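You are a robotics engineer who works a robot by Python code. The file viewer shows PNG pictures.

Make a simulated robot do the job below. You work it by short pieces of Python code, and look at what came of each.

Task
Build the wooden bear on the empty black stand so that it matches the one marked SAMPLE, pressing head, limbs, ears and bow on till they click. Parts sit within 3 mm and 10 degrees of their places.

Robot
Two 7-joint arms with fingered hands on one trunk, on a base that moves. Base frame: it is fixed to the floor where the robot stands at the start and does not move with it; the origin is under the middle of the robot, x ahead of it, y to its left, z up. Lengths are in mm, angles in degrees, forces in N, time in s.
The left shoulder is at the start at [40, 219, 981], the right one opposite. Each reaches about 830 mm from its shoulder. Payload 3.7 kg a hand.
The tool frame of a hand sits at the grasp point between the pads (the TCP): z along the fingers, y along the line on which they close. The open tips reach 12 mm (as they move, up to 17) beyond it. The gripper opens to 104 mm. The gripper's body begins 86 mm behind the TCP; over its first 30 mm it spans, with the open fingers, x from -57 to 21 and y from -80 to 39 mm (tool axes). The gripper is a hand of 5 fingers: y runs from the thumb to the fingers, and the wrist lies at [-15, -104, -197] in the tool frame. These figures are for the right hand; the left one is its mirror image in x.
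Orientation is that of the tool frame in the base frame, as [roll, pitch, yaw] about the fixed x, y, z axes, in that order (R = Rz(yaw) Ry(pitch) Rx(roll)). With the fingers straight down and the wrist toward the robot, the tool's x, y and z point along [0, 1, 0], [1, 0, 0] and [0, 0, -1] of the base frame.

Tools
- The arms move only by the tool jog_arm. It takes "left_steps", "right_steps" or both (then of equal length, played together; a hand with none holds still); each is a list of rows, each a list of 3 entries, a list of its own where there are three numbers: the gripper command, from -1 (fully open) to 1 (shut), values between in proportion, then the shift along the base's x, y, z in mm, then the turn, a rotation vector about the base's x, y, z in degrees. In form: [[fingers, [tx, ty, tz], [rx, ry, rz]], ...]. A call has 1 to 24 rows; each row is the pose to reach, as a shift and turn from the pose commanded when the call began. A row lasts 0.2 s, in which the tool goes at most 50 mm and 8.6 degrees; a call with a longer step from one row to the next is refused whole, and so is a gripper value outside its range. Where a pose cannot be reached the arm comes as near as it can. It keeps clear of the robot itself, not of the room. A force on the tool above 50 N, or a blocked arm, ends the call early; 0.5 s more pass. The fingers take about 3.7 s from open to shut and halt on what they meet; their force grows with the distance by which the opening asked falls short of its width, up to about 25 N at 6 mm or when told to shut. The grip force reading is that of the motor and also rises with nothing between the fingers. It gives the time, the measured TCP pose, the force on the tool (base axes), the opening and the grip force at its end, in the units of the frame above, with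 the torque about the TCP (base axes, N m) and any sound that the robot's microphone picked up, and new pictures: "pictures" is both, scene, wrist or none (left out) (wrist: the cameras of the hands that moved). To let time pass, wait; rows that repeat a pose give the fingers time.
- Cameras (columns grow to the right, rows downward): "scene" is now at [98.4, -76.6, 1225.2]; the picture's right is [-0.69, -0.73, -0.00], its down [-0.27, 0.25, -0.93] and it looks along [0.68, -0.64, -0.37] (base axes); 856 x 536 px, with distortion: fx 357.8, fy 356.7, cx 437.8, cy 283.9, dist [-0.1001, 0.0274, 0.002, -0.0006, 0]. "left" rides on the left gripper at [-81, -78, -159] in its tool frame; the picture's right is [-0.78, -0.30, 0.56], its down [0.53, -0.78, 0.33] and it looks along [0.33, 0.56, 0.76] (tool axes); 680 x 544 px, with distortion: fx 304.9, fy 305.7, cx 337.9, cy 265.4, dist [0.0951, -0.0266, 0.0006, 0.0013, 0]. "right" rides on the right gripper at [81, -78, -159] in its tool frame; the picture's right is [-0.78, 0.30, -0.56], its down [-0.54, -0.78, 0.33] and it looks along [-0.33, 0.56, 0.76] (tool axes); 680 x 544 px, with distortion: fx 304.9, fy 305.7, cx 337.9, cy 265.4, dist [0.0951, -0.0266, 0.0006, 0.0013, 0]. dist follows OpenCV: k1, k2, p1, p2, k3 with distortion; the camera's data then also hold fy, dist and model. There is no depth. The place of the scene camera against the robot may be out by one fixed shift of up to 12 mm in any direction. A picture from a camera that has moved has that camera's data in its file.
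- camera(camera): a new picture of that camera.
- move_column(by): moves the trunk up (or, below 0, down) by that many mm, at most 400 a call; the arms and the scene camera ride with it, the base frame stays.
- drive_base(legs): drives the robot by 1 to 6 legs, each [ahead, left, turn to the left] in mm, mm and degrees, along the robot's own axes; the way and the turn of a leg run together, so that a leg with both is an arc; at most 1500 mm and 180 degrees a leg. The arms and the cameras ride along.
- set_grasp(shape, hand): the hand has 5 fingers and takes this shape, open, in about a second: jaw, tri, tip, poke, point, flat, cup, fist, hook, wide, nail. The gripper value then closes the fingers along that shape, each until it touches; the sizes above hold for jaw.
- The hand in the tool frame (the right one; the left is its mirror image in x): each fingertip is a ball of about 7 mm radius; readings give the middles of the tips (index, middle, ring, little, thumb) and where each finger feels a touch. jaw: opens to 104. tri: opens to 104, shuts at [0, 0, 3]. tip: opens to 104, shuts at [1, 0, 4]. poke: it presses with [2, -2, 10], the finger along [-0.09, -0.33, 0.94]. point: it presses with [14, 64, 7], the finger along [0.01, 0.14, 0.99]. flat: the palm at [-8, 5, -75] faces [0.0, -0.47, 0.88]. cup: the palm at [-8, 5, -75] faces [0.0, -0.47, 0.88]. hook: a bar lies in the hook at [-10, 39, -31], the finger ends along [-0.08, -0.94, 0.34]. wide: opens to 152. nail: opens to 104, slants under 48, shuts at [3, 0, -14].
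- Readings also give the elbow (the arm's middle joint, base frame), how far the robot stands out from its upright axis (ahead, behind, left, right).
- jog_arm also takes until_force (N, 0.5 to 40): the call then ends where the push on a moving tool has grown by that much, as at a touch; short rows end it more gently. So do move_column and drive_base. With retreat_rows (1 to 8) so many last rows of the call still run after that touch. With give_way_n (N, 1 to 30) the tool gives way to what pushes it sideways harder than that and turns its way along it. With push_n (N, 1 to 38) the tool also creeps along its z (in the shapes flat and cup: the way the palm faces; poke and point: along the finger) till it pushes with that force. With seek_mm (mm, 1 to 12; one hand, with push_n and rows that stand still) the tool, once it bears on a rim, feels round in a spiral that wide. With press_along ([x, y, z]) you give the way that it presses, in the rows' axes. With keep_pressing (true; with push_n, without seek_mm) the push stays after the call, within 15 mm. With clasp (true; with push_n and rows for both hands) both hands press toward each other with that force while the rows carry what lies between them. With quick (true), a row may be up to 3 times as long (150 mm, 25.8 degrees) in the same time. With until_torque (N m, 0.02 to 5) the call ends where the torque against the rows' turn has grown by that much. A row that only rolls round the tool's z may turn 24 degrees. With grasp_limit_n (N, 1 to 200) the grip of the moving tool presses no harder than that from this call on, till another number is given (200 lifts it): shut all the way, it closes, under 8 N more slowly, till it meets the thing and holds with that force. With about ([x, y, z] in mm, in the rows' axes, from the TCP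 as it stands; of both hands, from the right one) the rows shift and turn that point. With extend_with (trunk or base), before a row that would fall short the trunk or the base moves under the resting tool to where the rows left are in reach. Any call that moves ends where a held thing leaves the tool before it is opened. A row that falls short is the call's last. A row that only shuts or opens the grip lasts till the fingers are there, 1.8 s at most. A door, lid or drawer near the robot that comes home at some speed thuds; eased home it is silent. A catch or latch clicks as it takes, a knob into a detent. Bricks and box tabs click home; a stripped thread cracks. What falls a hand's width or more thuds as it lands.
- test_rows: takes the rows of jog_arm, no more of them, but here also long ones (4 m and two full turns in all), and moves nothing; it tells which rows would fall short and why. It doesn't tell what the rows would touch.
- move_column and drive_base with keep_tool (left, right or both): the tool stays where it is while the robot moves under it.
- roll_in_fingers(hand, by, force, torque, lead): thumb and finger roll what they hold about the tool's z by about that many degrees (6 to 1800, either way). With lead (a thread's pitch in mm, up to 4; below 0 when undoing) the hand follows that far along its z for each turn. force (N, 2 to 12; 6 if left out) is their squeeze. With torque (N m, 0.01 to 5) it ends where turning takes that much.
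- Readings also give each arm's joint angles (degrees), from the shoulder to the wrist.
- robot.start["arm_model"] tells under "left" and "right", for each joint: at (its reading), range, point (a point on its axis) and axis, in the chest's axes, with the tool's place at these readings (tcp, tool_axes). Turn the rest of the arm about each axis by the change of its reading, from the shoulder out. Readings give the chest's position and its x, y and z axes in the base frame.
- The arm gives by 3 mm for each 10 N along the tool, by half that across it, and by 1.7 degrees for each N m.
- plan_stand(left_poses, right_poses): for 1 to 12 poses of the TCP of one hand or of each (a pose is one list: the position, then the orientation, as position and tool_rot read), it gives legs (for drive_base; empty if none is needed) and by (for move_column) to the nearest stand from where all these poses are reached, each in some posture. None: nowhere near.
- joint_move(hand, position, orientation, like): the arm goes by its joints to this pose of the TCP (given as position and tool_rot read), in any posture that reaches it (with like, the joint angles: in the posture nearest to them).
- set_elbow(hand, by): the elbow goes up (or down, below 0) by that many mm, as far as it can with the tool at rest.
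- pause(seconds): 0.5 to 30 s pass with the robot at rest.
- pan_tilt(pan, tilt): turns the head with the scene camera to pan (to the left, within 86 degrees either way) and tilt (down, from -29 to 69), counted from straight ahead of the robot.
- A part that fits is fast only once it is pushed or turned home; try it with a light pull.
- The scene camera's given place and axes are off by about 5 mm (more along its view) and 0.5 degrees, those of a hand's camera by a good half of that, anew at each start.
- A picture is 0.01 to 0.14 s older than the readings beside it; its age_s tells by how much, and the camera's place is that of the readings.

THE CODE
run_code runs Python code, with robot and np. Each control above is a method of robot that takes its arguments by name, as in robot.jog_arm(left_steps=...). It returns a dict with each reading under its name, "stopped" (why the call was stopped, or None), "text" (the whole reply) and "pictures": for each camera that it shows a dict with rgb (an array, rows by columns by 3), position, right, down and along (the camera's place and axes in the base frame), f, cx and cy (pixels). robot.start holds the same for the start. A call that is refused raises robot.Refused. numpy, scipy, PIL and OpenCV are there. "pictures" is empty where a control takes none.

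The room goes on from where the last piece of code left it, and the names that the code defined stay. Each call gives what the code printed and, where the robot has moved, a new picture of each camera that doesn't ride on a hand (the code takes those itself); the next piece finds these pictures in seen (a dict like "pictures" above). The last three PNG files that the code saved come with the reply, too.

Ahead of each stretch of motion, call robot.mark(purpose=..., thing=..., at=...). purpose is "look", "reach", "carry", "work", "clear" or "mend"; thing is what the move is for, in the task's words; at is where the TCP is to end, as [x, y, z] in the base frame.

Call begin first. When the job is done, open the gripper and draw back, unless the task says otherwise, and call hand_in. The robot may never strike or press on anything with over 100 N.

Request:
begin()

```text
The code runs in /workdir/runs/start0.
t: 0.0
left_position: [419.5, -73.2, 1081.9]
left_tool_rot: [-179.9, -0.2, 90.0]
left_wrist_force: [0.1, -0.2, -0.1]
left_wrist_torque: [0.0, 0.0, -0.02]
left_finger_gap: 103.7
left_gripper_force: 0.0
left_shape: jaw
left_fingertips: [[-6.5, 58.0, 3.4], [10.7, 58.8, 3.4], [27.8, 60.1, -0.6], [43.4, 57.3, -19.5], [0.3, -59.0, 2.0]]
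left_joint angles: [123.2, 2.3, -71.0, 81.1, 83.0, -107.9, 77.1]
left_elbow: [303.3, 216.1, 1161.8]
right_position: [345.5, -479.6, 1121.2]
right_tool_rot: [179.9, -0.1, 90.0]
right_wrist_force: [0.7, -0.2, -0.6]
right_wrist_torque: [0.01, 0.01, 0.02]
right_finger_gap: 103.7
right_gripper_force: 0.0
right_shape: jaw
right_fingertips: [[5.0, 58.2, 2.9], [-11.1, 59.5, 3.6], [-27.9, 59.3, -0.7], [-42.9, 56.5, -19.2], [-0.8, -58.6, 1.7]]
right_joint angles: [16.4, 117.3, 21.7, 84.7, 115.3, -91.1, 4.9]
right_elbow: [13.5, -499.6, 1133.6]
trunk travel left (down, up): [-218.0, 253.0]
robot x, y, heading: [3.1, -1.6, 0.2]
stands out: [496.0, 431.0, 278.0, 568.0]
chest position: [-0.3, -2.8, 980.6]
chest axes: [[1.0, 0.0, -0.0003], [0.0, 1.0, 0.0024], [0.0003, -0.0024, 1.0]]
head pan, tilt: [-43.3, 21.5]
at 0 s; pictures: scene
```

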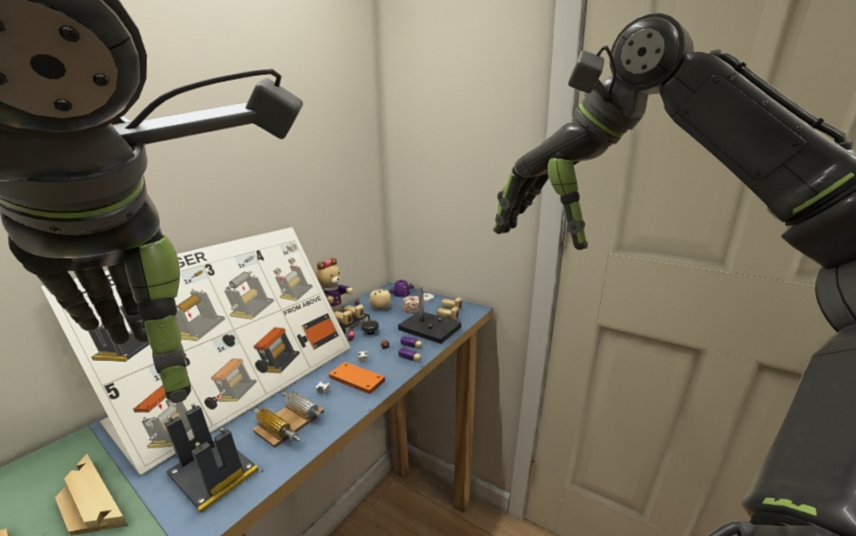

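```python
from PIL import Image
import cv2, json
def save(p,name,scale=1,crop=None):
    im=Image.fromarray(p['rgb'])
    if crop: im=im.crop(crop)
    if scale!=1: im=im.resize((int(im.width*scale),int(im.height*scale)),Image.LANCZOS)
    im.save(name)
print(robot.start.keys())
print(robot.start['arm_model'])
P={}
for c in ['scene','left','right']:
    r=robot.camera(camera=c)
    p=r['pictures'][c]; P[c]=p
    print({k:v for k,v in p.items() if k!='rgb'})
save(P['scene'],'s.png',5,(300,230,510,400)); save(P['left'],'l.png',1.5); save(P['right'],'r.png',1.5)
```

```text
dict_keys(['stopped', 'text', 't', 'left_position', 'left_tool_rot', 'left_wrist_force', 'left_wrist_torque', 'left_finger_gap', 'left_gripper_force', 'left_shape', 'left_fingertips', 'left_joint angles', 'left_elbow', 'right_position', 'right_tool_rot', 'right_wrist_force', 'right_wrist_torque', 'right_finger_gap', 'right_gripper_force', 'right_shape', 'right_fingertips', 'right_joint angles', 'right_elbow', 'trunk travel left (down, up)', 'robot x, y, heading', 'stands out', 'chest position', 'chest axes', 'head pan, tilt', 'pictures', 'arm_model'])
{'left': {'at': [123.18, 2.3, -70.97, 81.06, 83.01, -107.92, 77.06], 'range': [[-66.0, 170.0], [-23.0, 147.0], [-147.0, 147.0], [2.0, 144.0], [-164.0, 164.0], [-115.0, 115.0], [-172.0, 172.0]], 'point': [[39.8, 153.0, 0.2], [39.8, 221.5, 0.1], [119.3, 225.4, 52.1], [302.0, 215.8, 179.5], [317.6, 132.8, 224.7], [314.6, -51.6, 299.9], [347.7, -51.8, 256.0]], 'axis': [[0.0, -1.0, 0.0024], [-0.5475, 0.002, 0.8368], [-0.8361, -0.0415, -0.547], [0.5286, -0.3277, -0.7831], [0.0151, 0.926, -0.3773], [-0.7781, -0.2261, -0.586], [-0.6021, 0.0028, 0.7984]], 'slides': [False, False, False, False, False, False, False], 'tcp': [419.1, -67.3, 102.7], 'tool_axes': [[-0.0002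, 1.0, -0.0037], [1.0, 0.0002, 0.0004], [0.0004, -0.0037, -1.0]]}, 'right': {'at': [16.42, 117.25, 21.68, 84.66, 115.27, -91.12, 4.9], 'range': [[-66.0, 170.0], [-23.0, 147.0], [-147.0, 147.0], [2.0, 144.0], [-164.0, 164.0], [-115.0, 115.0], [-172.0, 172.0]], 'point': [[39.8, -148.3, 1.0], [39.8, -216.8, 1.1], [27.4, -301.3, 43.1], [14.6, -495.1, 152.6], [83.9, -504.9, 218.1], [239.8, -487.5, 340.7], [273.0, -487.7, 296.9]], 'axis': [[0.0, -1.0, 0.0024], [-0.9591, -0.0007, -0.2829], [-0.1296, -0.888, 0.4413], [-0.5881, 0.4271, 0.6868], [0.7829, 0.0872, 0.6161], [0.0673, -0.9962, 0.0555], [0.6032, -0.0037, -0.7976]], 'slides': [False, False, False, False, False, False, False], 'tcp': [344.6, -473.4, 143.6], 'tool_axes': [[0.0009, 1.0, -0.004], [1.0, -0.0009, 0.0017], [0.0017, -0.004, -1.0]]}}
{'position': array([  98.4,  -76.6, 1225.2]), 'right': array([-0.686 , -0.7276, -0.0015]), 'down': array([-0.2672,  0.2539, -0.9296]), 'along': array([ 0.6768, -0.6373, -0.3685]), 'f': 357.8, 'cx': 437.8, 'cy': 283.9, 'fy': 356.7, 'dist': array([-0.1001,  0.0274,  0.002 , -0.0006,  0.    ]), 'model': 'radial', 'age_s': 0.04}
{'position': array([ 340.3, -154. , 1241.2]), 'right': array([-0.2963, -0.7753, -0.5578]), 'down': array([-0.7756,  0.5362, -0.3332]), 'along': array([ 0.5574,  0.3338, -0.7601]), 'f': 304.9, 'cx': 337.9, 'cy': 265.4, 'fy': 305.7, 'dist': array([ 0.0951, -0.0266,  0.0006,  0.0013,  0.    ]), 'model': 'radial', 'age_s': 0.053}
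{'position': array([ 265.8, -396.9, 1280.8]), 'right': array([ 0.2949, -0.7776,  0.5553]), 'down': array([-0.7774, -0.5332, -0.3336]), 'along': array([ 0.5555, -0.3333, -0.7618]), 'f': 304.9, 'cx': 337.9, 'cy': 265.4, 'fy': 305.7, 'dist': array([ 0.0951, -0.0266,  0.0006,  0.0013,  0.    ]), 'model': 'radial', 'age_s': 0.023}
at 0 s; pictures: s.png, l.png, r.png
```

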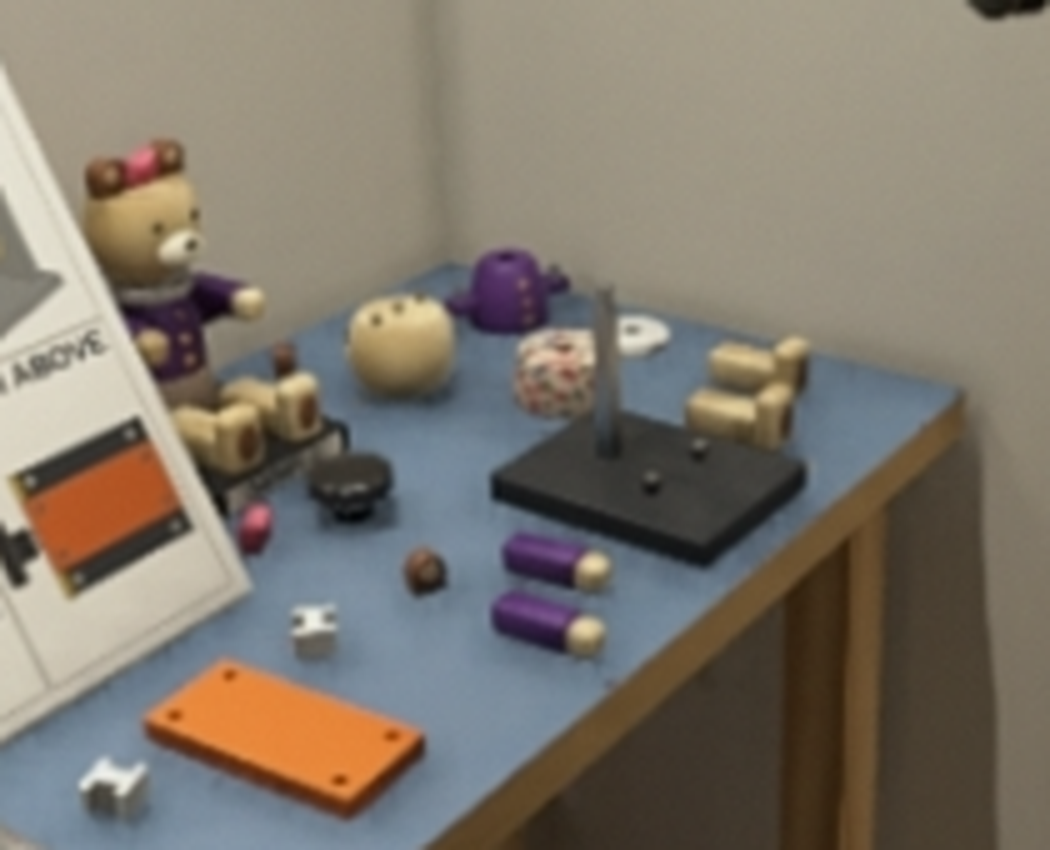

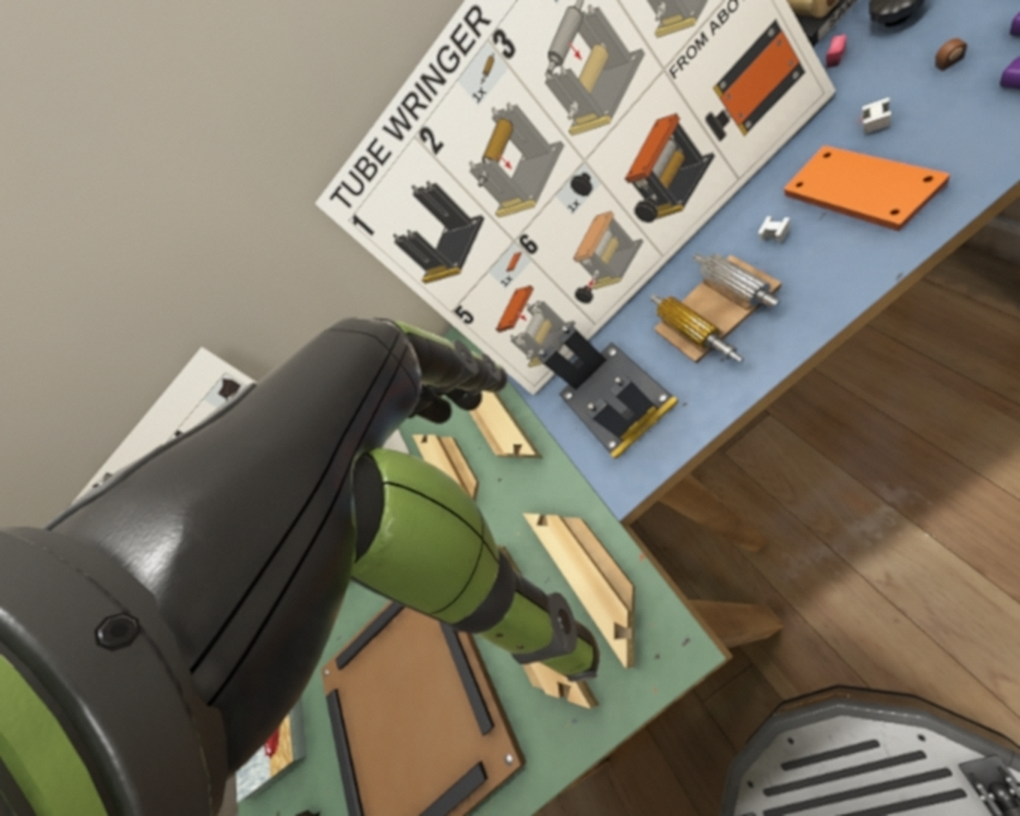

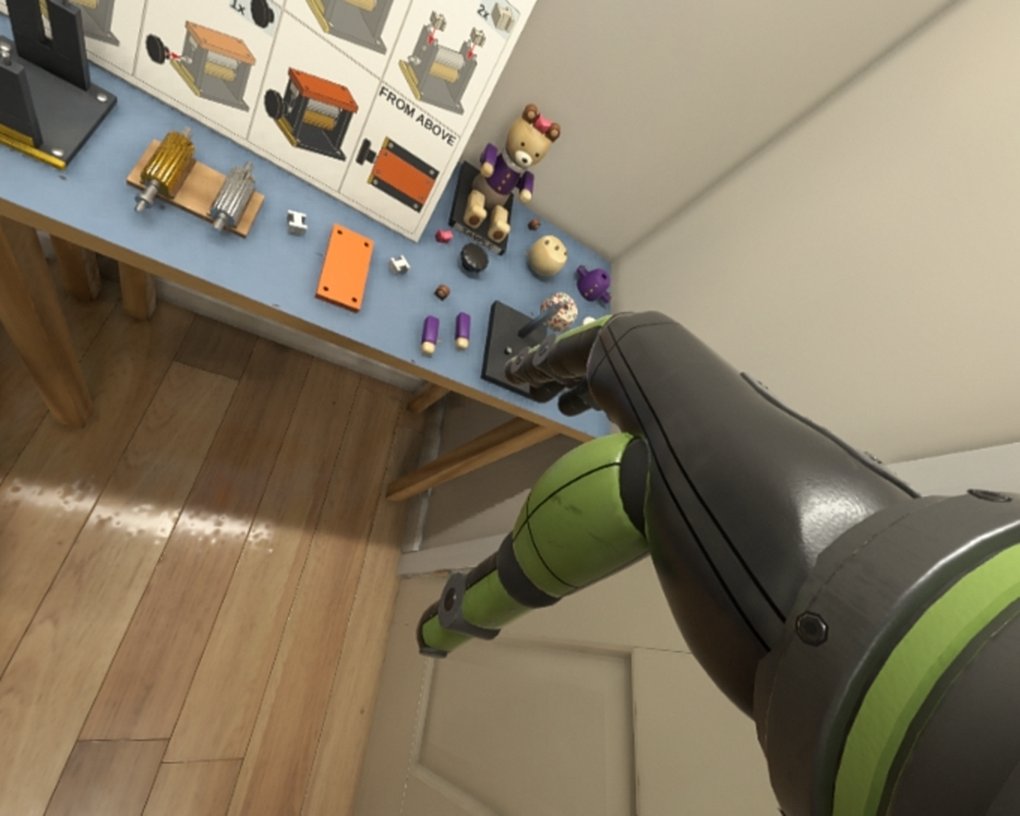

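```python
from scipy.spatial.transform import Rotation as Rot
from scipy.optimize import least_squares
from PIL import ImageDraw
np.set_printoptions(precision=1,suppress=True,linewidth=160)
def Kd(p): return np.array([[p['f'],0,p['cx']],[0,p.get('fy',p['f']),p['cy']],[0,0,1.]]),np.array(p['dist'],float)
def Rc(p):
    M=np.array([p['right'],p['down'],p['along']],float)
    U,_,V=np.linalg.svd(M); return U@V
def ray(p,uv):
    K,d=Kd(p)
    n=cv2.undistortPointsIter(np.array([[uv]],float),K,d,None,None,(3,100,1e-9))[0,0]
    v=Rc(p).T@np.array([n[0],n[1],1]); return np.array(p['position'],float),v/np.linalg.norm(v)
def proj(p,X):
    X=np.atleast_2d(np.array(X,float)); K,d=Kd(p)
    Y=(X-p['position'])@Rc(p).T
    return cv2.projectPoints(Y,np.zeros(3),np.zeros(3),K,d)[0].reshape(-1,2)
def onz(p,uv,z):
    o,v=ray(p,uv); return o+v*(z-o[2])/v[2]
def tri(*obs):
    A=np.zeros((3,3));b=np.zeros(3);L=[]
    for p,uv in obs:
        o,v=ray(p,uv);M=np.eye(3)-np.outer(v,v);A+=M;b+=M@o;L.append((o,M))
    X=np.linalg.solve(A,b)
    return X,[round(float(np.linalg.norm(M@(X-o))),1) for o,M in L]
def zoom(p,name,crop,scale,step=10,pts=None,gain=1.0):
    x0,y0,x1,y1=crop
    a=p['rgb']
    if gain!=1: a=(255*(a/255.)**(1/gain)).astype(np.uint8)
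    im=Image.fromarray(a).crop(crop).resize((int((x1-x0)*scale),int((y1-y0)*scale)),Image.BICUBIC)
    d=ImageDraw.Draw(im)
    for x in range((x0//step+1)*step,x1,step):
        X=(x-x0+.5)*scale; d.line([X,0,X,8],fill=(255,255,0)); d.text((X-8,9),str(x),fill=(255,255,0))
        for y in range((y0//step+1)*step,y1,step):
            Y=(y-y0+.5)*scale; d.point([X,Y],fill=(255,255,0))
    for y in range((y0//step+1)*step,y1,step):
        Y=(y-y0+.5)*scale; d.line([0,Y,8,Y],fill=(255,255,0)); d.text((10,Y-5),str(y),fill=(255,255,0))
    if pts is not None:
        for u,v in proj(p,pts):
            X=(u-x0+.5)*scale;Y=(v-y0+.5)*scale; d.ellipse([X-1.2,Y-1.2,X+1.2,Y+1.2],fill=(0,255,0))
    im.save(name)
P0=dict(P)
zoom(P['right'],'r.png',(260,60,430,280),5)
S=lambda x,y:(300+x/5-.5,230+y/5-.5)
Q=lambda x,y:(x/1.5-.5,y/1.5-.5)
print(tri((P['scene'],S(231,675)),(P['left'],Q(827,155)),(P['right'],Q(340,231))))
print(tri((P['scene'],S(231,675)),(P['left'],Q(827,155)),(P['right'],Q(367,243))))
print(tri((P['scene'],S(392,736)),(P['left'],Q(928,179)),(P['right'],Q(355,300))))
print('stand corner',tri((P['scene'],S(706,548)),(P['right'],Q(482,375))))
print('stand corner',tri((P['scene'],S(494,478)),(P['right'],Q(494,302))))
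print('table corner',tri((P['scene'],S(447,262)),(P['right'],Q(612,259))))
```

```text
(array([ 637.3, -333.1,  846.9]), [13.1, 9.7, 7.2])
(array([ 674.9, -354.4,  812. ]), [7.2, 1.3, 6.1])
(array([ 596.5, -380.2,  810.3]), [6.0, 1.2, 5.1])
stand corner (array([ 603.8, -554.4,  819.9]), [5.7, 5.7])
stand corner (array([ 721.9, -527.3,  819.5]), [5.3, 5.3])
table corner (array([1006.3, -703.4,  807.1]), [9.0, 9.0])
at 0 s; pictures: r.png
```

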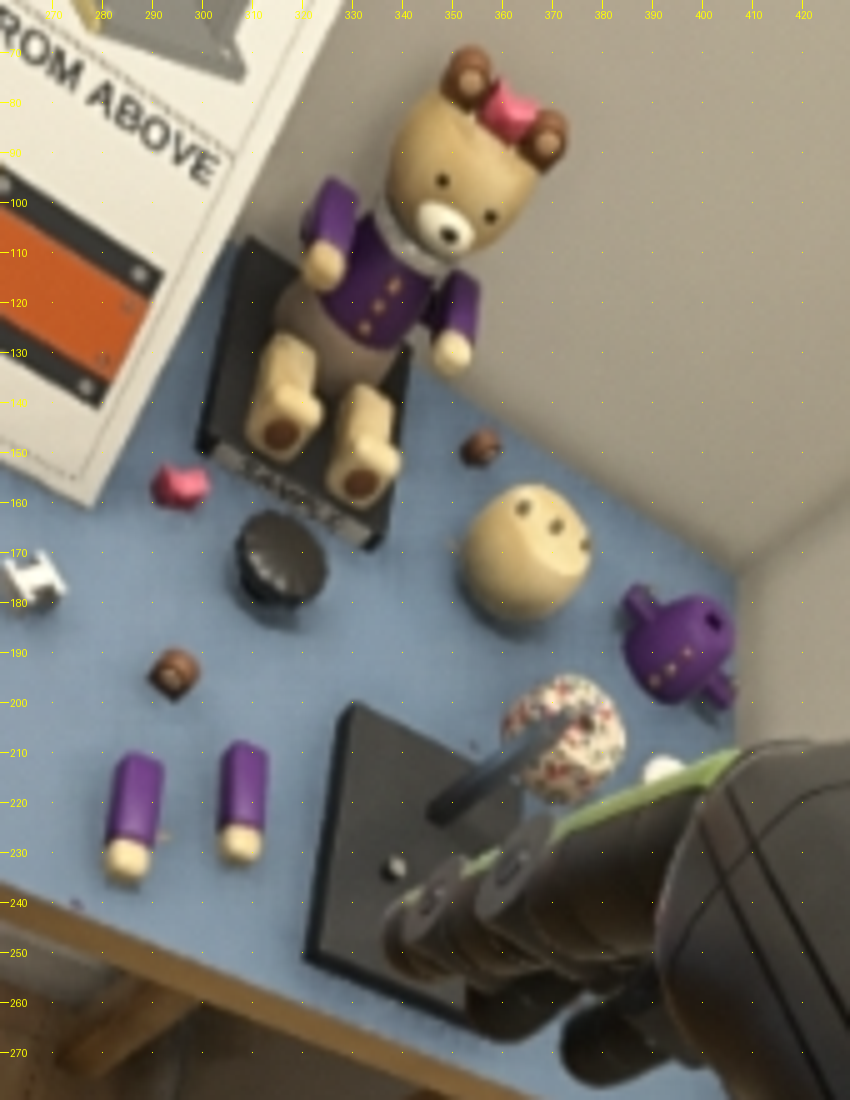

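```python
def ortho(p,z,xr,yr,s,name=None,grid=50,gain=1.0):
    # picture: up=+x, left=+y
    xs=np.arange(xr[1],xr[0],-1/s); ys=np.arange(yr[1],yr[0],-1/s)
    X,Y=np.meshgrid(xs,ys,indexing='ij')
    W=np.stack([X.ravel(),Y.ravel(),np.full(X.size,z)],1)
    C=(W-p['position'])@Rc(p).T
    K,d=Kd(p); x=C[:,0]/C[:,2]; y=C[:,1]/C[:,2]; r2=x*x+y*y
    f=1+d[0]*r2+d[1]*r2*r2
    u=(x*f+2*d[2]*x*y+d[3]*(r2+2*x*x))*K[0,0]+K[0,2]; v=(y*f+d[2]*(r2+2*y*y)+2*d[3]*x*y)*K[1,1]+K[1,2]
    bad=(C[:,2]<=0)|(r2>2.6); u[bad]=-9
    a=cv2.remap(p['rgb'],u.reshape(X.shape).astype('f'),v.reshape(X.shape).astype('f'),cv2.INTER_CUBIC)
    if gain!=1: a=(255*(a/255.)**(1/gain)).astype(np.uint8)
    im=Image.fromarray(a); D=ImageDraw.Draw(im)
    gx=np.arange(np.ceil(xr[0]/grid)*grid,xr[1],grid); gy=np.arange(np.ceil(yr[0]/grid)*grid,yr[1],grid)
    for x in gx: D.text((0,(xr[1]-x)*s-5),str(int(x)),fill=(255,255,0))
    for y in gy: D.text(((yr[1]-y)*s-10,0),str(int(y)),fill=(255,255,0))
    for x in gx:
        for y in gy:
            u=(yr[1]-y)*s;v=(xr[1]-x)*s; D.line([u-2,v,u+2,v],fill=(255,255,0)); D.line([u,v-2,u,v+2],fill=(255,255,0))
    if name: im.save(name)
    return im
a=ortho(P['scene'],805,(250,1100),(-900,200),0.9,'a.png')
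b=ortho(P['right'],805,(250,1100),(-900,200),0.9,'b.png')
c=ortho(P['right'],0,(-600,1200),(-1300,500),0.5,'c.png',100)
```

```text
at 0 s; pictures: a.png, b.png, c.png
```

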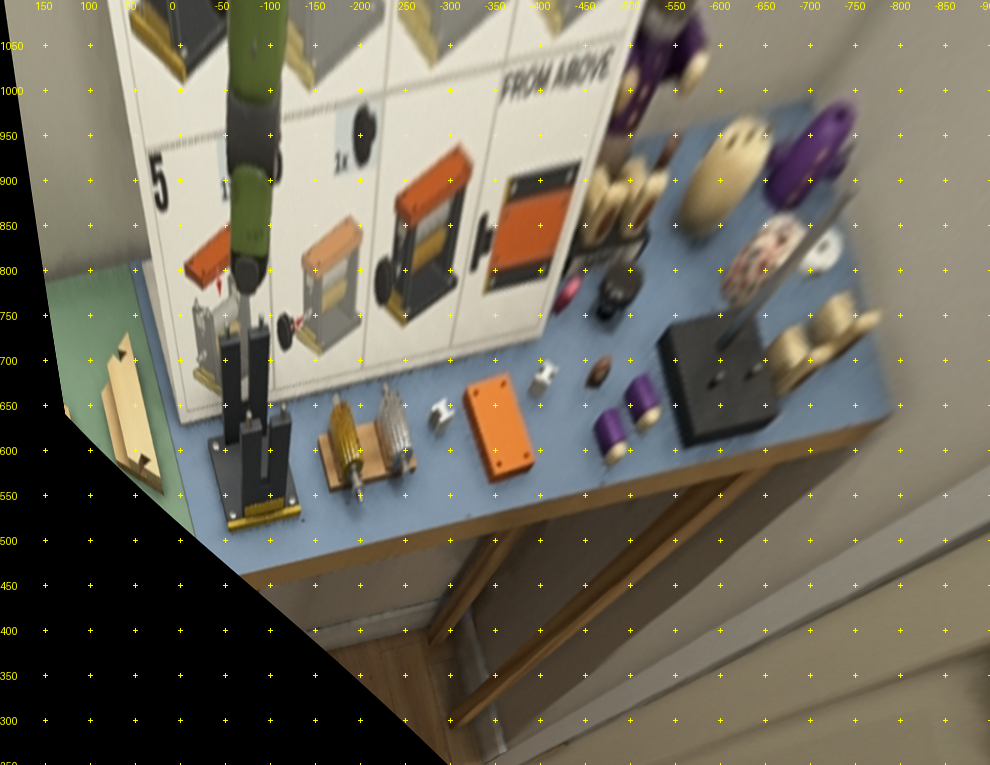

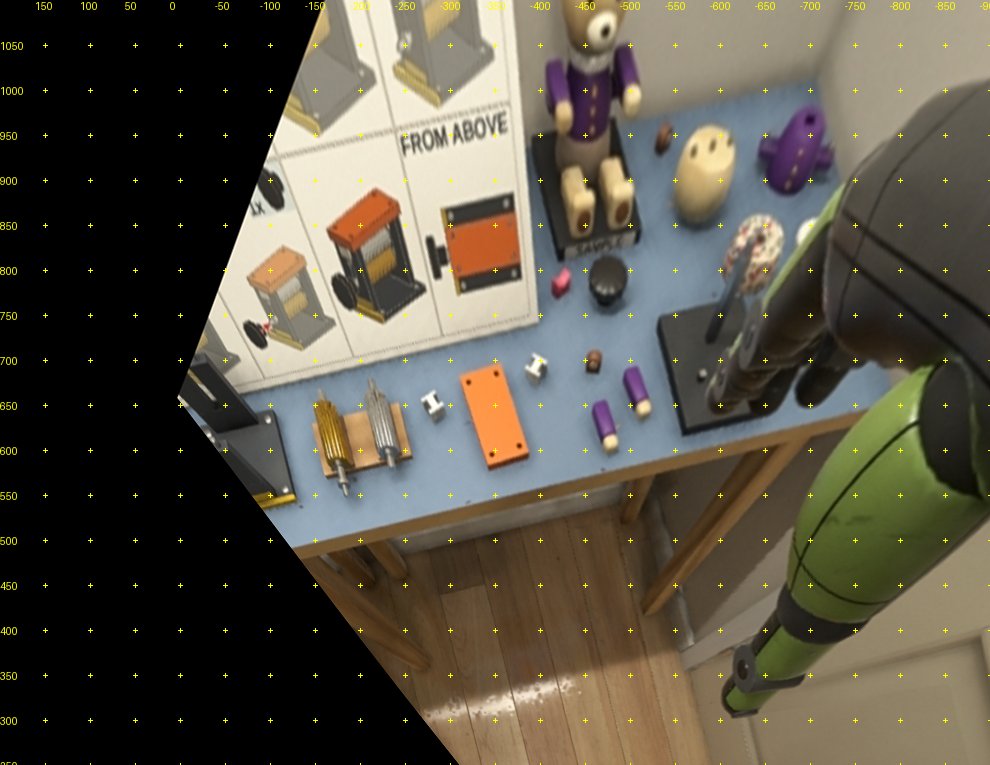

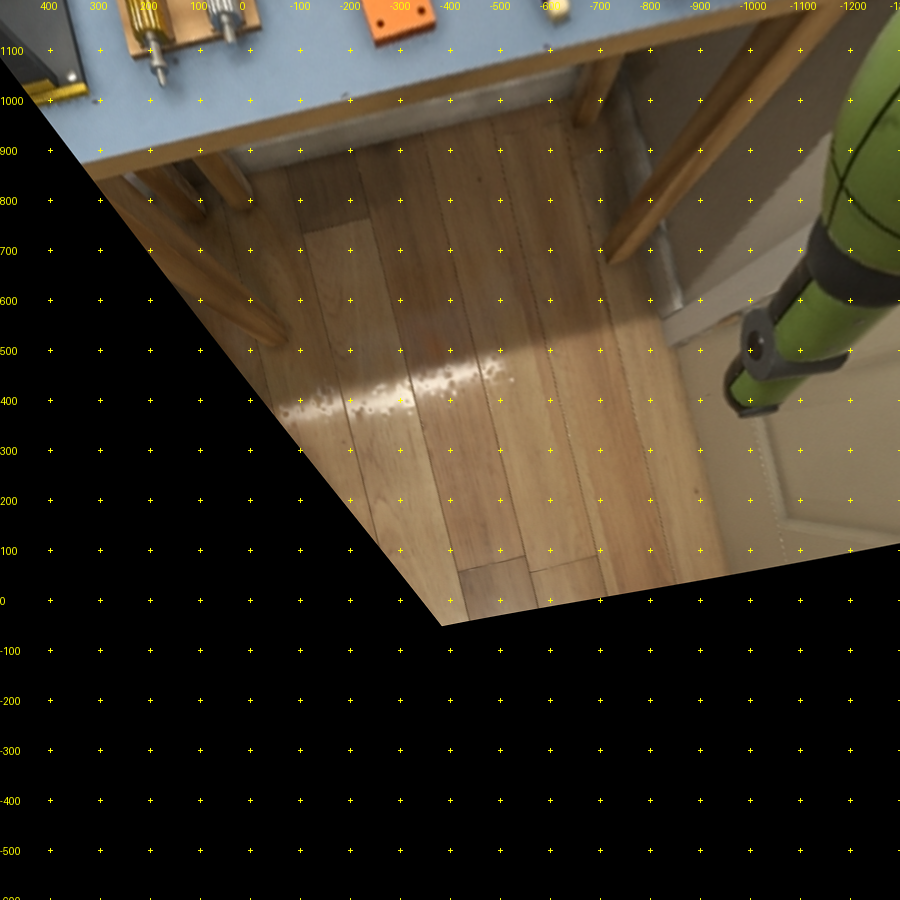

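```python
robot.mark(purpose='look',thing='floor and door beside the table',at=[345.5,-479.6,1121.2])
r=robot.pan_tilt(pan=-65,tilt=58)
P1=r['pictures']['scene']; print({k:v for k,v in P1.items() if k!='rgb'})
for z in (150,200,250,300):
    print(z,[onz(P0['left'],Q(*q),z)[:2] for q in [(722,810),(735,755),(780,705),(850,686),(1015,735)]])
```

```text
{'position': array([  52.7,  -72.7, 1164.3]), 'right': array([-0.9, -0.4, -0. ]), 'down': array([-0.4,  0.8, -0.5]), 'along': array([ 0.2, -0.5, -0.8]), 'f': 357.8, 'cx': 437.8, 'cy': 283.9, 'fy': 356.7, 'dist': array([-0.1,  0. ,  0. , -0. ,  0. ]), 'model': 'radial', 'age_s': 0.027}
150 [array([149.7, 223.5]), array([211. , 159.4]), array([256.1,  46.6]), array([253.6, -69.5]), array([ 152.4, -220.9])]
200 [array([158.4, 206.2]), array([216.9, 145.1]), array([260. ,  37.4]), array([257.6, -73.4]), array([ 161. , -217.8])]
250 [array([167.2, 188.9]), array([222.8, 130.7]), array([263.8,  28.2]), array([261.6, -77.3]), array([ 169.6, -214.8])]
300 [array([175.9, 171.6]), array([228.8, 116.3]), array([267.7,  19. ]), array([265.5, -81.1]), array([ 178.2, -211.7])]
at 1 s; pictures: scene
```

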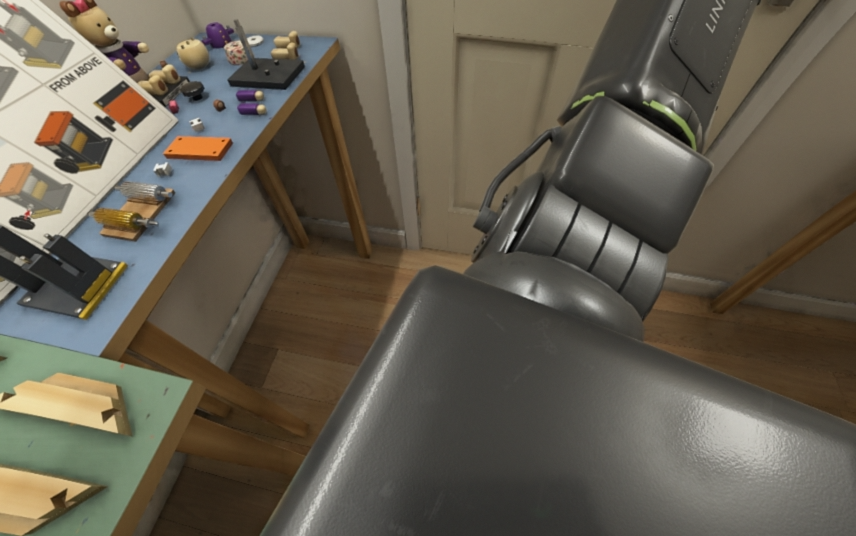

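```python
TH=np.radians(13.5)
RT=Rot.from_euler('z',TH).as_matrix()   # table->base
toT=lambda X: np.array(X,float)@RT
toB=lambda X: np.array(X,float)@RT.T
print('green corner',toT(tri((P1,(194,380)),(P0['left'],Q(729,657)))[0]))
print('blue corner',toT(tri((P1,(101,358)),(P0['left'],Q(622,522)))[0]))
print('blue FR corner',toT(onz(P1,(338,37),805)),toT(onz(P0['scene'],S(962,388),805)))
for n,uv in [('leg far behind',(716,311)),('door bottom',(422,248)),('door bottom',(470,254)),('skirting',(668,290)),('skirting',(850,317)),('FR leg',(367,257)),('BR leg',(305,248)),('FL leg',(305,432)),('skirt',(405,249))]:
    print(n,toT(onz(P1,uv,0)))
o,v=ray(P1,(778,3)); o=toT(o);v=toT(v)
for vv in (-880,-930): print('handle',o+v*(vv-o[1])/v[1])
print('board top right',toT(tri((P0['scene'],(293,228)),(P0['left'],Q(316,205)))[0]))
o,v=ray(P0['scene'],(293,228)); o=toT(o);v=toT(v); print('board top', o+v*(-560-o[1])/v[1])
print('sample bow',toT(tri((P0['scene'],S(141,162)),(P0['right'],(361.5,82.5)))[0]))
print('post top', toT(tri((P0['scene'],S(605,286)),(P0['right'],(377,204)))[0]))
zoom(P1,'a.png',(50,0,350,140),4,20)
```

```text
green corner [ 318.1 -134.4  792.2]
blue corner [ 449.5 -132.9  788.1]
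blue FR corner [ 436.5 -913.8  805. ] [ 439.3 -920.1  805. ]
leg far behind [-900.4 -885.6    0. ]
door bottom [ 276.6 -948.8    0. ]
door bottom [  79.4 -957.5    0. ]
skirting [-717.6 -945.2    0. ]
skirting [-1455.6  -969.1     0. ]
FR leg [ 484.5 -860.8    0. ]
BR leg [ 754.3 -855.4    0. ]
FL leg [ 476.1 -176.5    0. ]
skirt [ 343.6 -930.2    0. ]
handle [-392.7 -880.   951.5]
handle [-419.5 -930.   938.2]
board top right [ 293.7 -232.1 1206.1]
board top [ 759.4 -560.  1056.7]
sample bow [ 761.1 -643.1  957.9]
post top [ 556.2 -745.7  901.7]
at 1 s; pictures: a.png
```

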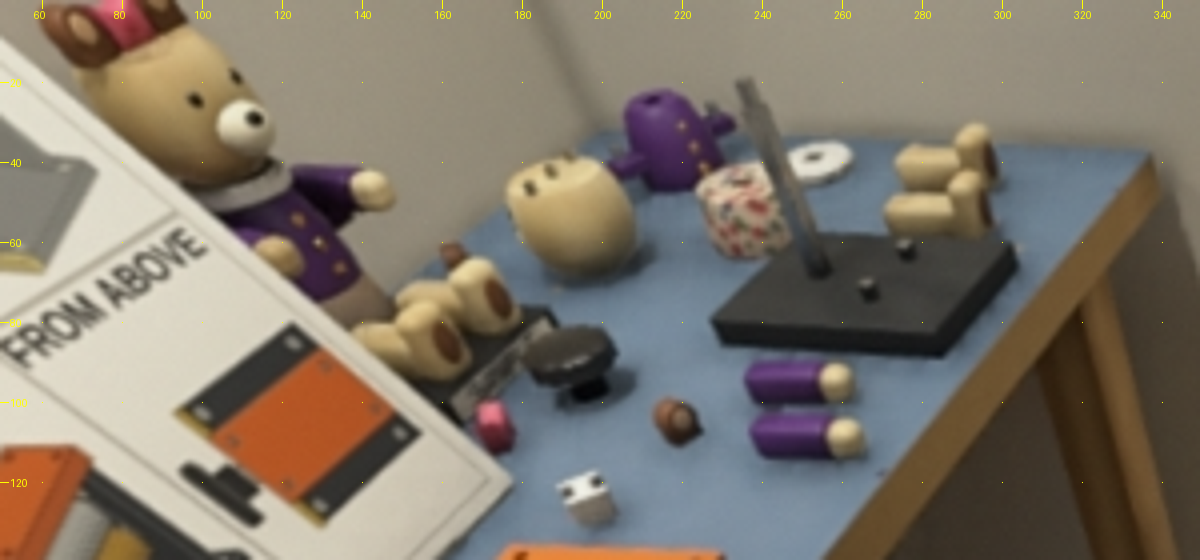

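```python
AM=robot.start['arm_model']
def fk(side,q):
    m=AM[side]; R=np.eye(3); t=np.zeros(3); pts=[]
    for i in range(7):
        p=np.array(m['point'][i]); a=np.array(m['axis'][i]); a=a/np.linalg.norm(a)
        pts.append(R@p+t)
        th=np.radians(q[i]-m['at'][i]); K=np.array([[0,-a[2],a[1]],[a[2],0,-a[0]],[-a[1],a[0],0]])
        Ri=np.eye(3)+np.sin(th)*K+(1-np.cos(th))*K@K
        t=R@(p-Ri@p)+t; R=R@Ri
    return R@np.array(m['tcp'])+t, R@np.array(m['tool_axes']).T, np.array(pts)
R0=np.array([[0,1,0],[1,0,0],[0,0,-1.]]).T
def Rz(a): return Rot.from_euler('z',a,degrees=True).as_matrix()
def Rx(a): return Rot.from_euler('x',a,degrees=True).as_matrix()
def Ry(a): return Rot.from_euler('y',a,degrees=True).as_matrix()
def Rtool(psi,lean=0,pitch=0):
    # table frame. lean>0: hand body leans toward tool +x (about closing axis). pitch>0: body leans toward thumb side
    return Rz(psi)@R0@Rx(-pitch)@Ry(-lean)
print(Rtool(0,20)[:,2],Rtool(0,0,20)[:,2])
def ik(side,p,R,q0,w=0.02):
    rg=np.array(AM[side]['range'])
    def f(q):
        a,B,_=fk(side,q)
        return np.r_[a-p,Rot.from_matrix(B@R.T).as_rotvec()*300,w*(q-q0)]
    s=least_squares(f,np.clip(q0,rg[:,0]+3.1,rg[:,1]-3.1),bounds=(rg[:,0]+3,rg[:,1]-3),max_nfev=40)
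    return s.x,np.linalg.norm(s.fun[:6])
for q in ([0,0,0,2,0,0,0],[0,10,0,90,0,0,0],[-20,10,0,100,0,0,0]):
    for s in ('left','right'):
        a,B,pts=fk(s,q); print(s,q,a,pts[3],pts[5],Rot.from_matrix(B).as_euler('xyz',degrees=True))
for z in (1020,1040,1060): print(onz(P1,(432,267),z),onz(P1,(265,530),z))
zoom(P0['scene'],'a.png',(470,0,720,270),4,20)
```

```text
[ 0.  -0.3 -0.9] [ 0.3  0.  -0.9]
left [0, 0, 0, 2, 0, 0, 0] [  22.8  204.6 -832. ] [  59.9  220.8 -317.1] [  50.3  220.1 -610.5] [-145.     0.1   90. ]
right [0, 0, 0, 2, 0, 0, 0] [  22.5 -203.8 -831. ] [  59.8 -217.5 -316.1] [  50.  -218.2 -609.5] [-145.     0.1   90. ]
left [0, 10, 0, 90, 0, 0, 0] [ 573.2  270.5 -369.2] [  59.9  275.8 -312.4] [ 352.7  279.3 -332. ] [127.   -9.9  90. ]
right [0, 10, 0, 90, 0, 0, 0] [ 573.  -267.6 -368.1] [  59.8 -272.6 -311.2] [ 352.6 -276.1 -330.9] [127.   10.1  90. ]
left [-20, 10, 0, 100, 0, 0, 0] [ 446.7  254.7 -446.7] [ -48.1  275.9 -300.5] [ 236.7  270.3 -371.3] [137.3  -9.2  86.6]
right [-20, 10, 0, 100, 0, 0, 0] [ 446.5 -252.2 -445.6] [ -48.3 -272.6 -299.2] [ 236.4 -267.4 -370.2] [137.3   9.5  93.4]
[  97.3 -161.6 1020. ] [ 102.5  -37.5 1020. ]
[  91.1 -149.3 1040. ] [  95.6  -42.3 1040. ]
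[  84.9 -136.9 1060. ] [  88.7  -47.2 1060. ]
at 1 s; pictures: a.png
```

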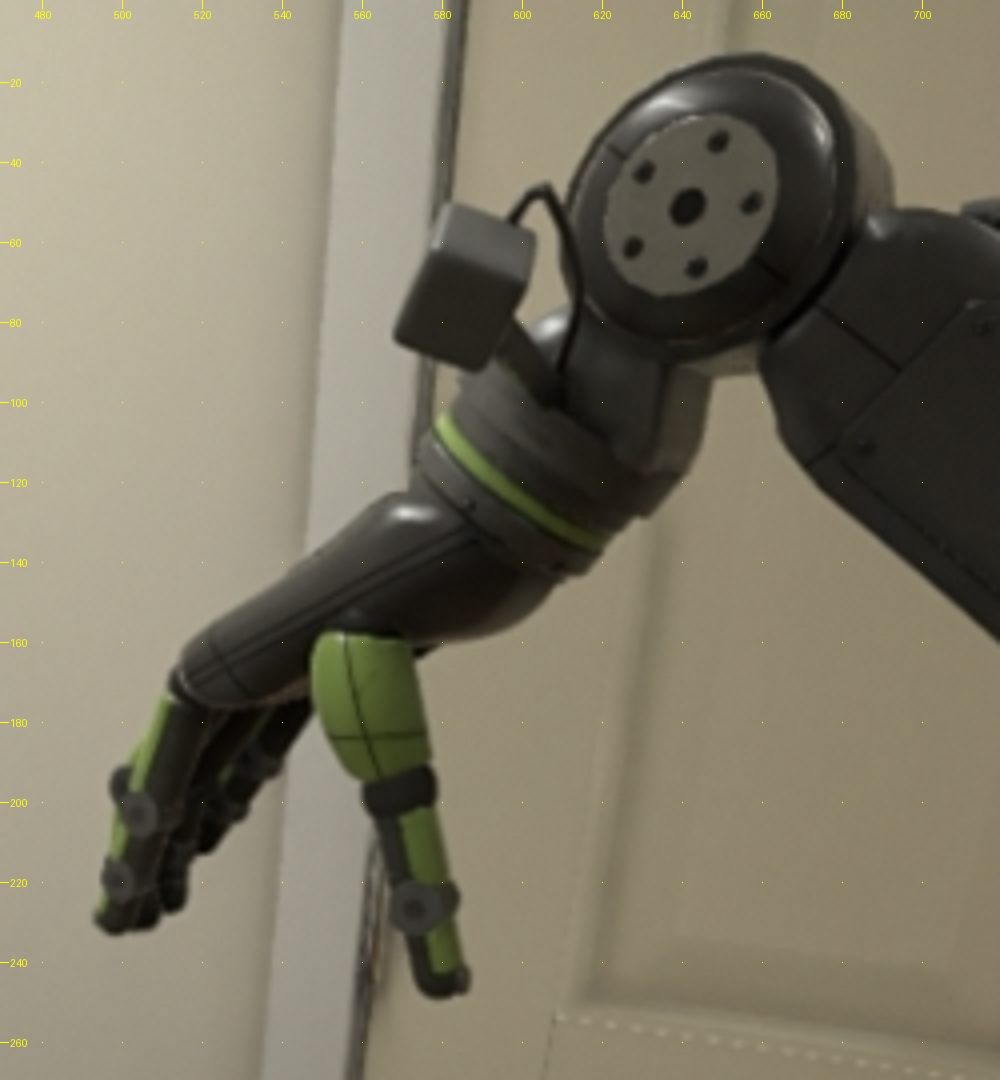

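```python
import time
keys={
'hips':((631,-800,820),Rtool(-45)),
'torso':((716,-871,825),Rtool(-20,10)),
'torsoP':((555,-743,925),Rtool(-20,10)),
'collar':((632,-882,797),Rtool(-45)),
'head':((712,-762,830),Rtool(-110)),
'headP':((555,-743,925),Rtool(70)),
'leg':((545,-878,812),Rtool(-90,-35)),
'legP':((510,-725,830),Rtool(-90,-35)),
'arm':((497,-606,812),Rtool(-90,-35)),
'armP':((540,-710,885),Rtool(-90,-35)),
'ear2':((789,-742,812),Rtool(-90,-45)),
'ear2b':((789,-742,812),Rtool(0,0,15)),
'earP':((555,-743,965),Rtool(0)),
'bow':((663,-594,812),Rtool(0)),
}
def evalstand(u0,v0,h,dz,side='left',q0=np.array([50,40,-50,70,40,-60,20.]),verbose=True):
    c=np.array([u0,v0,980.6+dz]);Rh=Rz(h)
    for k,(p,R) in keys.items():
        q,e=ik(side,Rh.T@(np.array(p)-c),Rh.T@R,q0)
        pts=fk(side,q)[2]@Rh.T+c
        print('%7s'%k,round(e,1),q.round(0),'elbow',pts[3].round(0),'wrist',pts[5].round(0))
t=time.time()
for st in [(230,-560,-35,120),(230,-560,-50,60)]:
    print(st); evalstand(*st)
print(time.time()-t)
```

```text
(230, -560, -35, 120)
   hips 0.0 [ 51.  23. -62. 113.  26. -93.  58.] elbow [ 646. -450.  919.] wrist [ 568. -716. 1017.]
  torso 0.0 [ 55.  13. -56.  88.  20. -89.  71.] elbow [ 635. -509.  930.] wrist [ 635. -789. 1017.]
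 torsoP 0.0 [  81.   24.  -79.  135.   52. -112.  116.] elbow [ 695. -478. 1059.] wrist [ 474. -661. 1117.]
 collar 0.1 [ 55.  11. -66.  93.  24. -86.  57.] elbow [ 628. -518.  926.] wrist [ 569. -798.  994.]
   head 0.0 [ 53.  33. -47.  89.  79. -77. -35.] elbow [ 668. -403.  947.] wrist [ 762. -669. 1027.]
  headP 0.0 [ 136.  -15. -137.   93.  144.  -84.  169.] elbow [ 517. -608. 1306.] wrist [ 505. -836. 1122.]
    leg 0.0 [ 54.   6. -80. 107.  10. -89.  21.] elbow [ 610. -540.  919.] wrist [ 444. -774.  982.]
   legP 0.5 [  46.   21.  -83.  141.    2. -107.   23.] elbow [ 623. -452.  891.] wrist [ 409. -621. 1000.]
    arm 80.8 [  36.   27. -101.  141.  -22. -108.   29.] elbow [ 599. -394.  862.] wrist [ 369. -565.  923.]
   armP 24.1 [  64.   23.  -81.  141.   24. -107.   31.] elbow [ 672. -470.  972.] wrist [ 443. -634. 1055.]
   ear2 0.0 [ 49.  43. -65. 110.  17. -59.  -1.] elbow [ 663. -344.  948.] wrist [ 660. -638.  962.]
  ear2b 0.0 [  44.   21.  -51.   99.   -6. -102.   75.] elbow [ 624. -446.  891.] wrist [ 637. -727.  976.]
   earP 0.0 [ 107.   13.  -92.  121.   81. -112.  138.] elbow [ 666. -530. 1191.] wrist [ 451. -728. 1162.]
    bow 0.0 [  52.   51.  -71.  137.   29. -112.  105.] elbow [ 665. -308.  972.] wrist [ 559. -579. 1009.]
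(230, -560, -50, 60)
   hips 0.0 [  48.   37.  -47.  128.   33. -107.   62.] elbow [ 693. -491.  875.] wrist [ 568. -716. 1017.]
  torso 0.0 [  51.   28.  -41.  106.   23. -104.   72.] elbow [ 679. -538.  872.] wrist [ 635. -789. 1017.]
 torsoP 8.9 [ 101.   39.  -80.  141.   75. -112.  129.] elbow [ 729. -525. 1094.] wrist [ 476. -671. 1121.]
 collar 0.0 [  52.   25.  -52.  111.   26. -101.   59.] elbow [ 671. -553.  868.] wrist [ 569. -798.  994.]
   head 0.0 [ 48.  56. -36. 105.  87. -77. -24.] elbow [ 718. -397.  927.] wrist [ 762. -669. 1027.]
  headP 7.4 [ 147.   -2. -144.  104.  150.  -87.  169.] elbow [ 528. -602. 1299.] wrist [ 506. -838. 1126.]
    leg 0.0 [  61.   19.  -74.  122.   17. -104.   28.] elbow [ 664. -599.  895.] wrist [ 444. -774.  982.]
   legP 54.4 [  89.   17. -101.  141.   43. -112.   68.] elbow [ 681. -636. 1032.] wrist [ 394. -685.  997.]
    arm 132.5 [  98.  -20. -127.  141.   63. -112.  118.] elbow [ 518. -751. 1070.] wrist [ 306. -618.  916.]
   armP 68.6 [ 113.   28. -101.  141.   64.  -94.   63.] elbow [ 698. -569. 1149.] wrist [ 440. -688. 1076.]
   ear2 0.0 [ 45.  66. -55. 126.  23. -66.   8.] elbow [ 712. -349.  947.] wrist [ 660. -638.  962.]
  ear2b 0.0 [  61.   50.  -67.  116.   21. -112.   97.] elbow [ 727. -450.  940.] wrist [ 637. -727.  976.]
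   earP 0.0 [ 123.   28.  -95.  128.   98. -112.  143.] elbow [ 682. -551. 1196.] wrist [ 451. -728. 1162.]
    bow 44.2 [  70.   69.  -76.  141.   53. -112.  115.] elbow [ 727. -357. 1001.] wrist [ 594. -619. 1010.]
1.0867187976837158
at 1 s; pictures: none, as the robot has not moved
```

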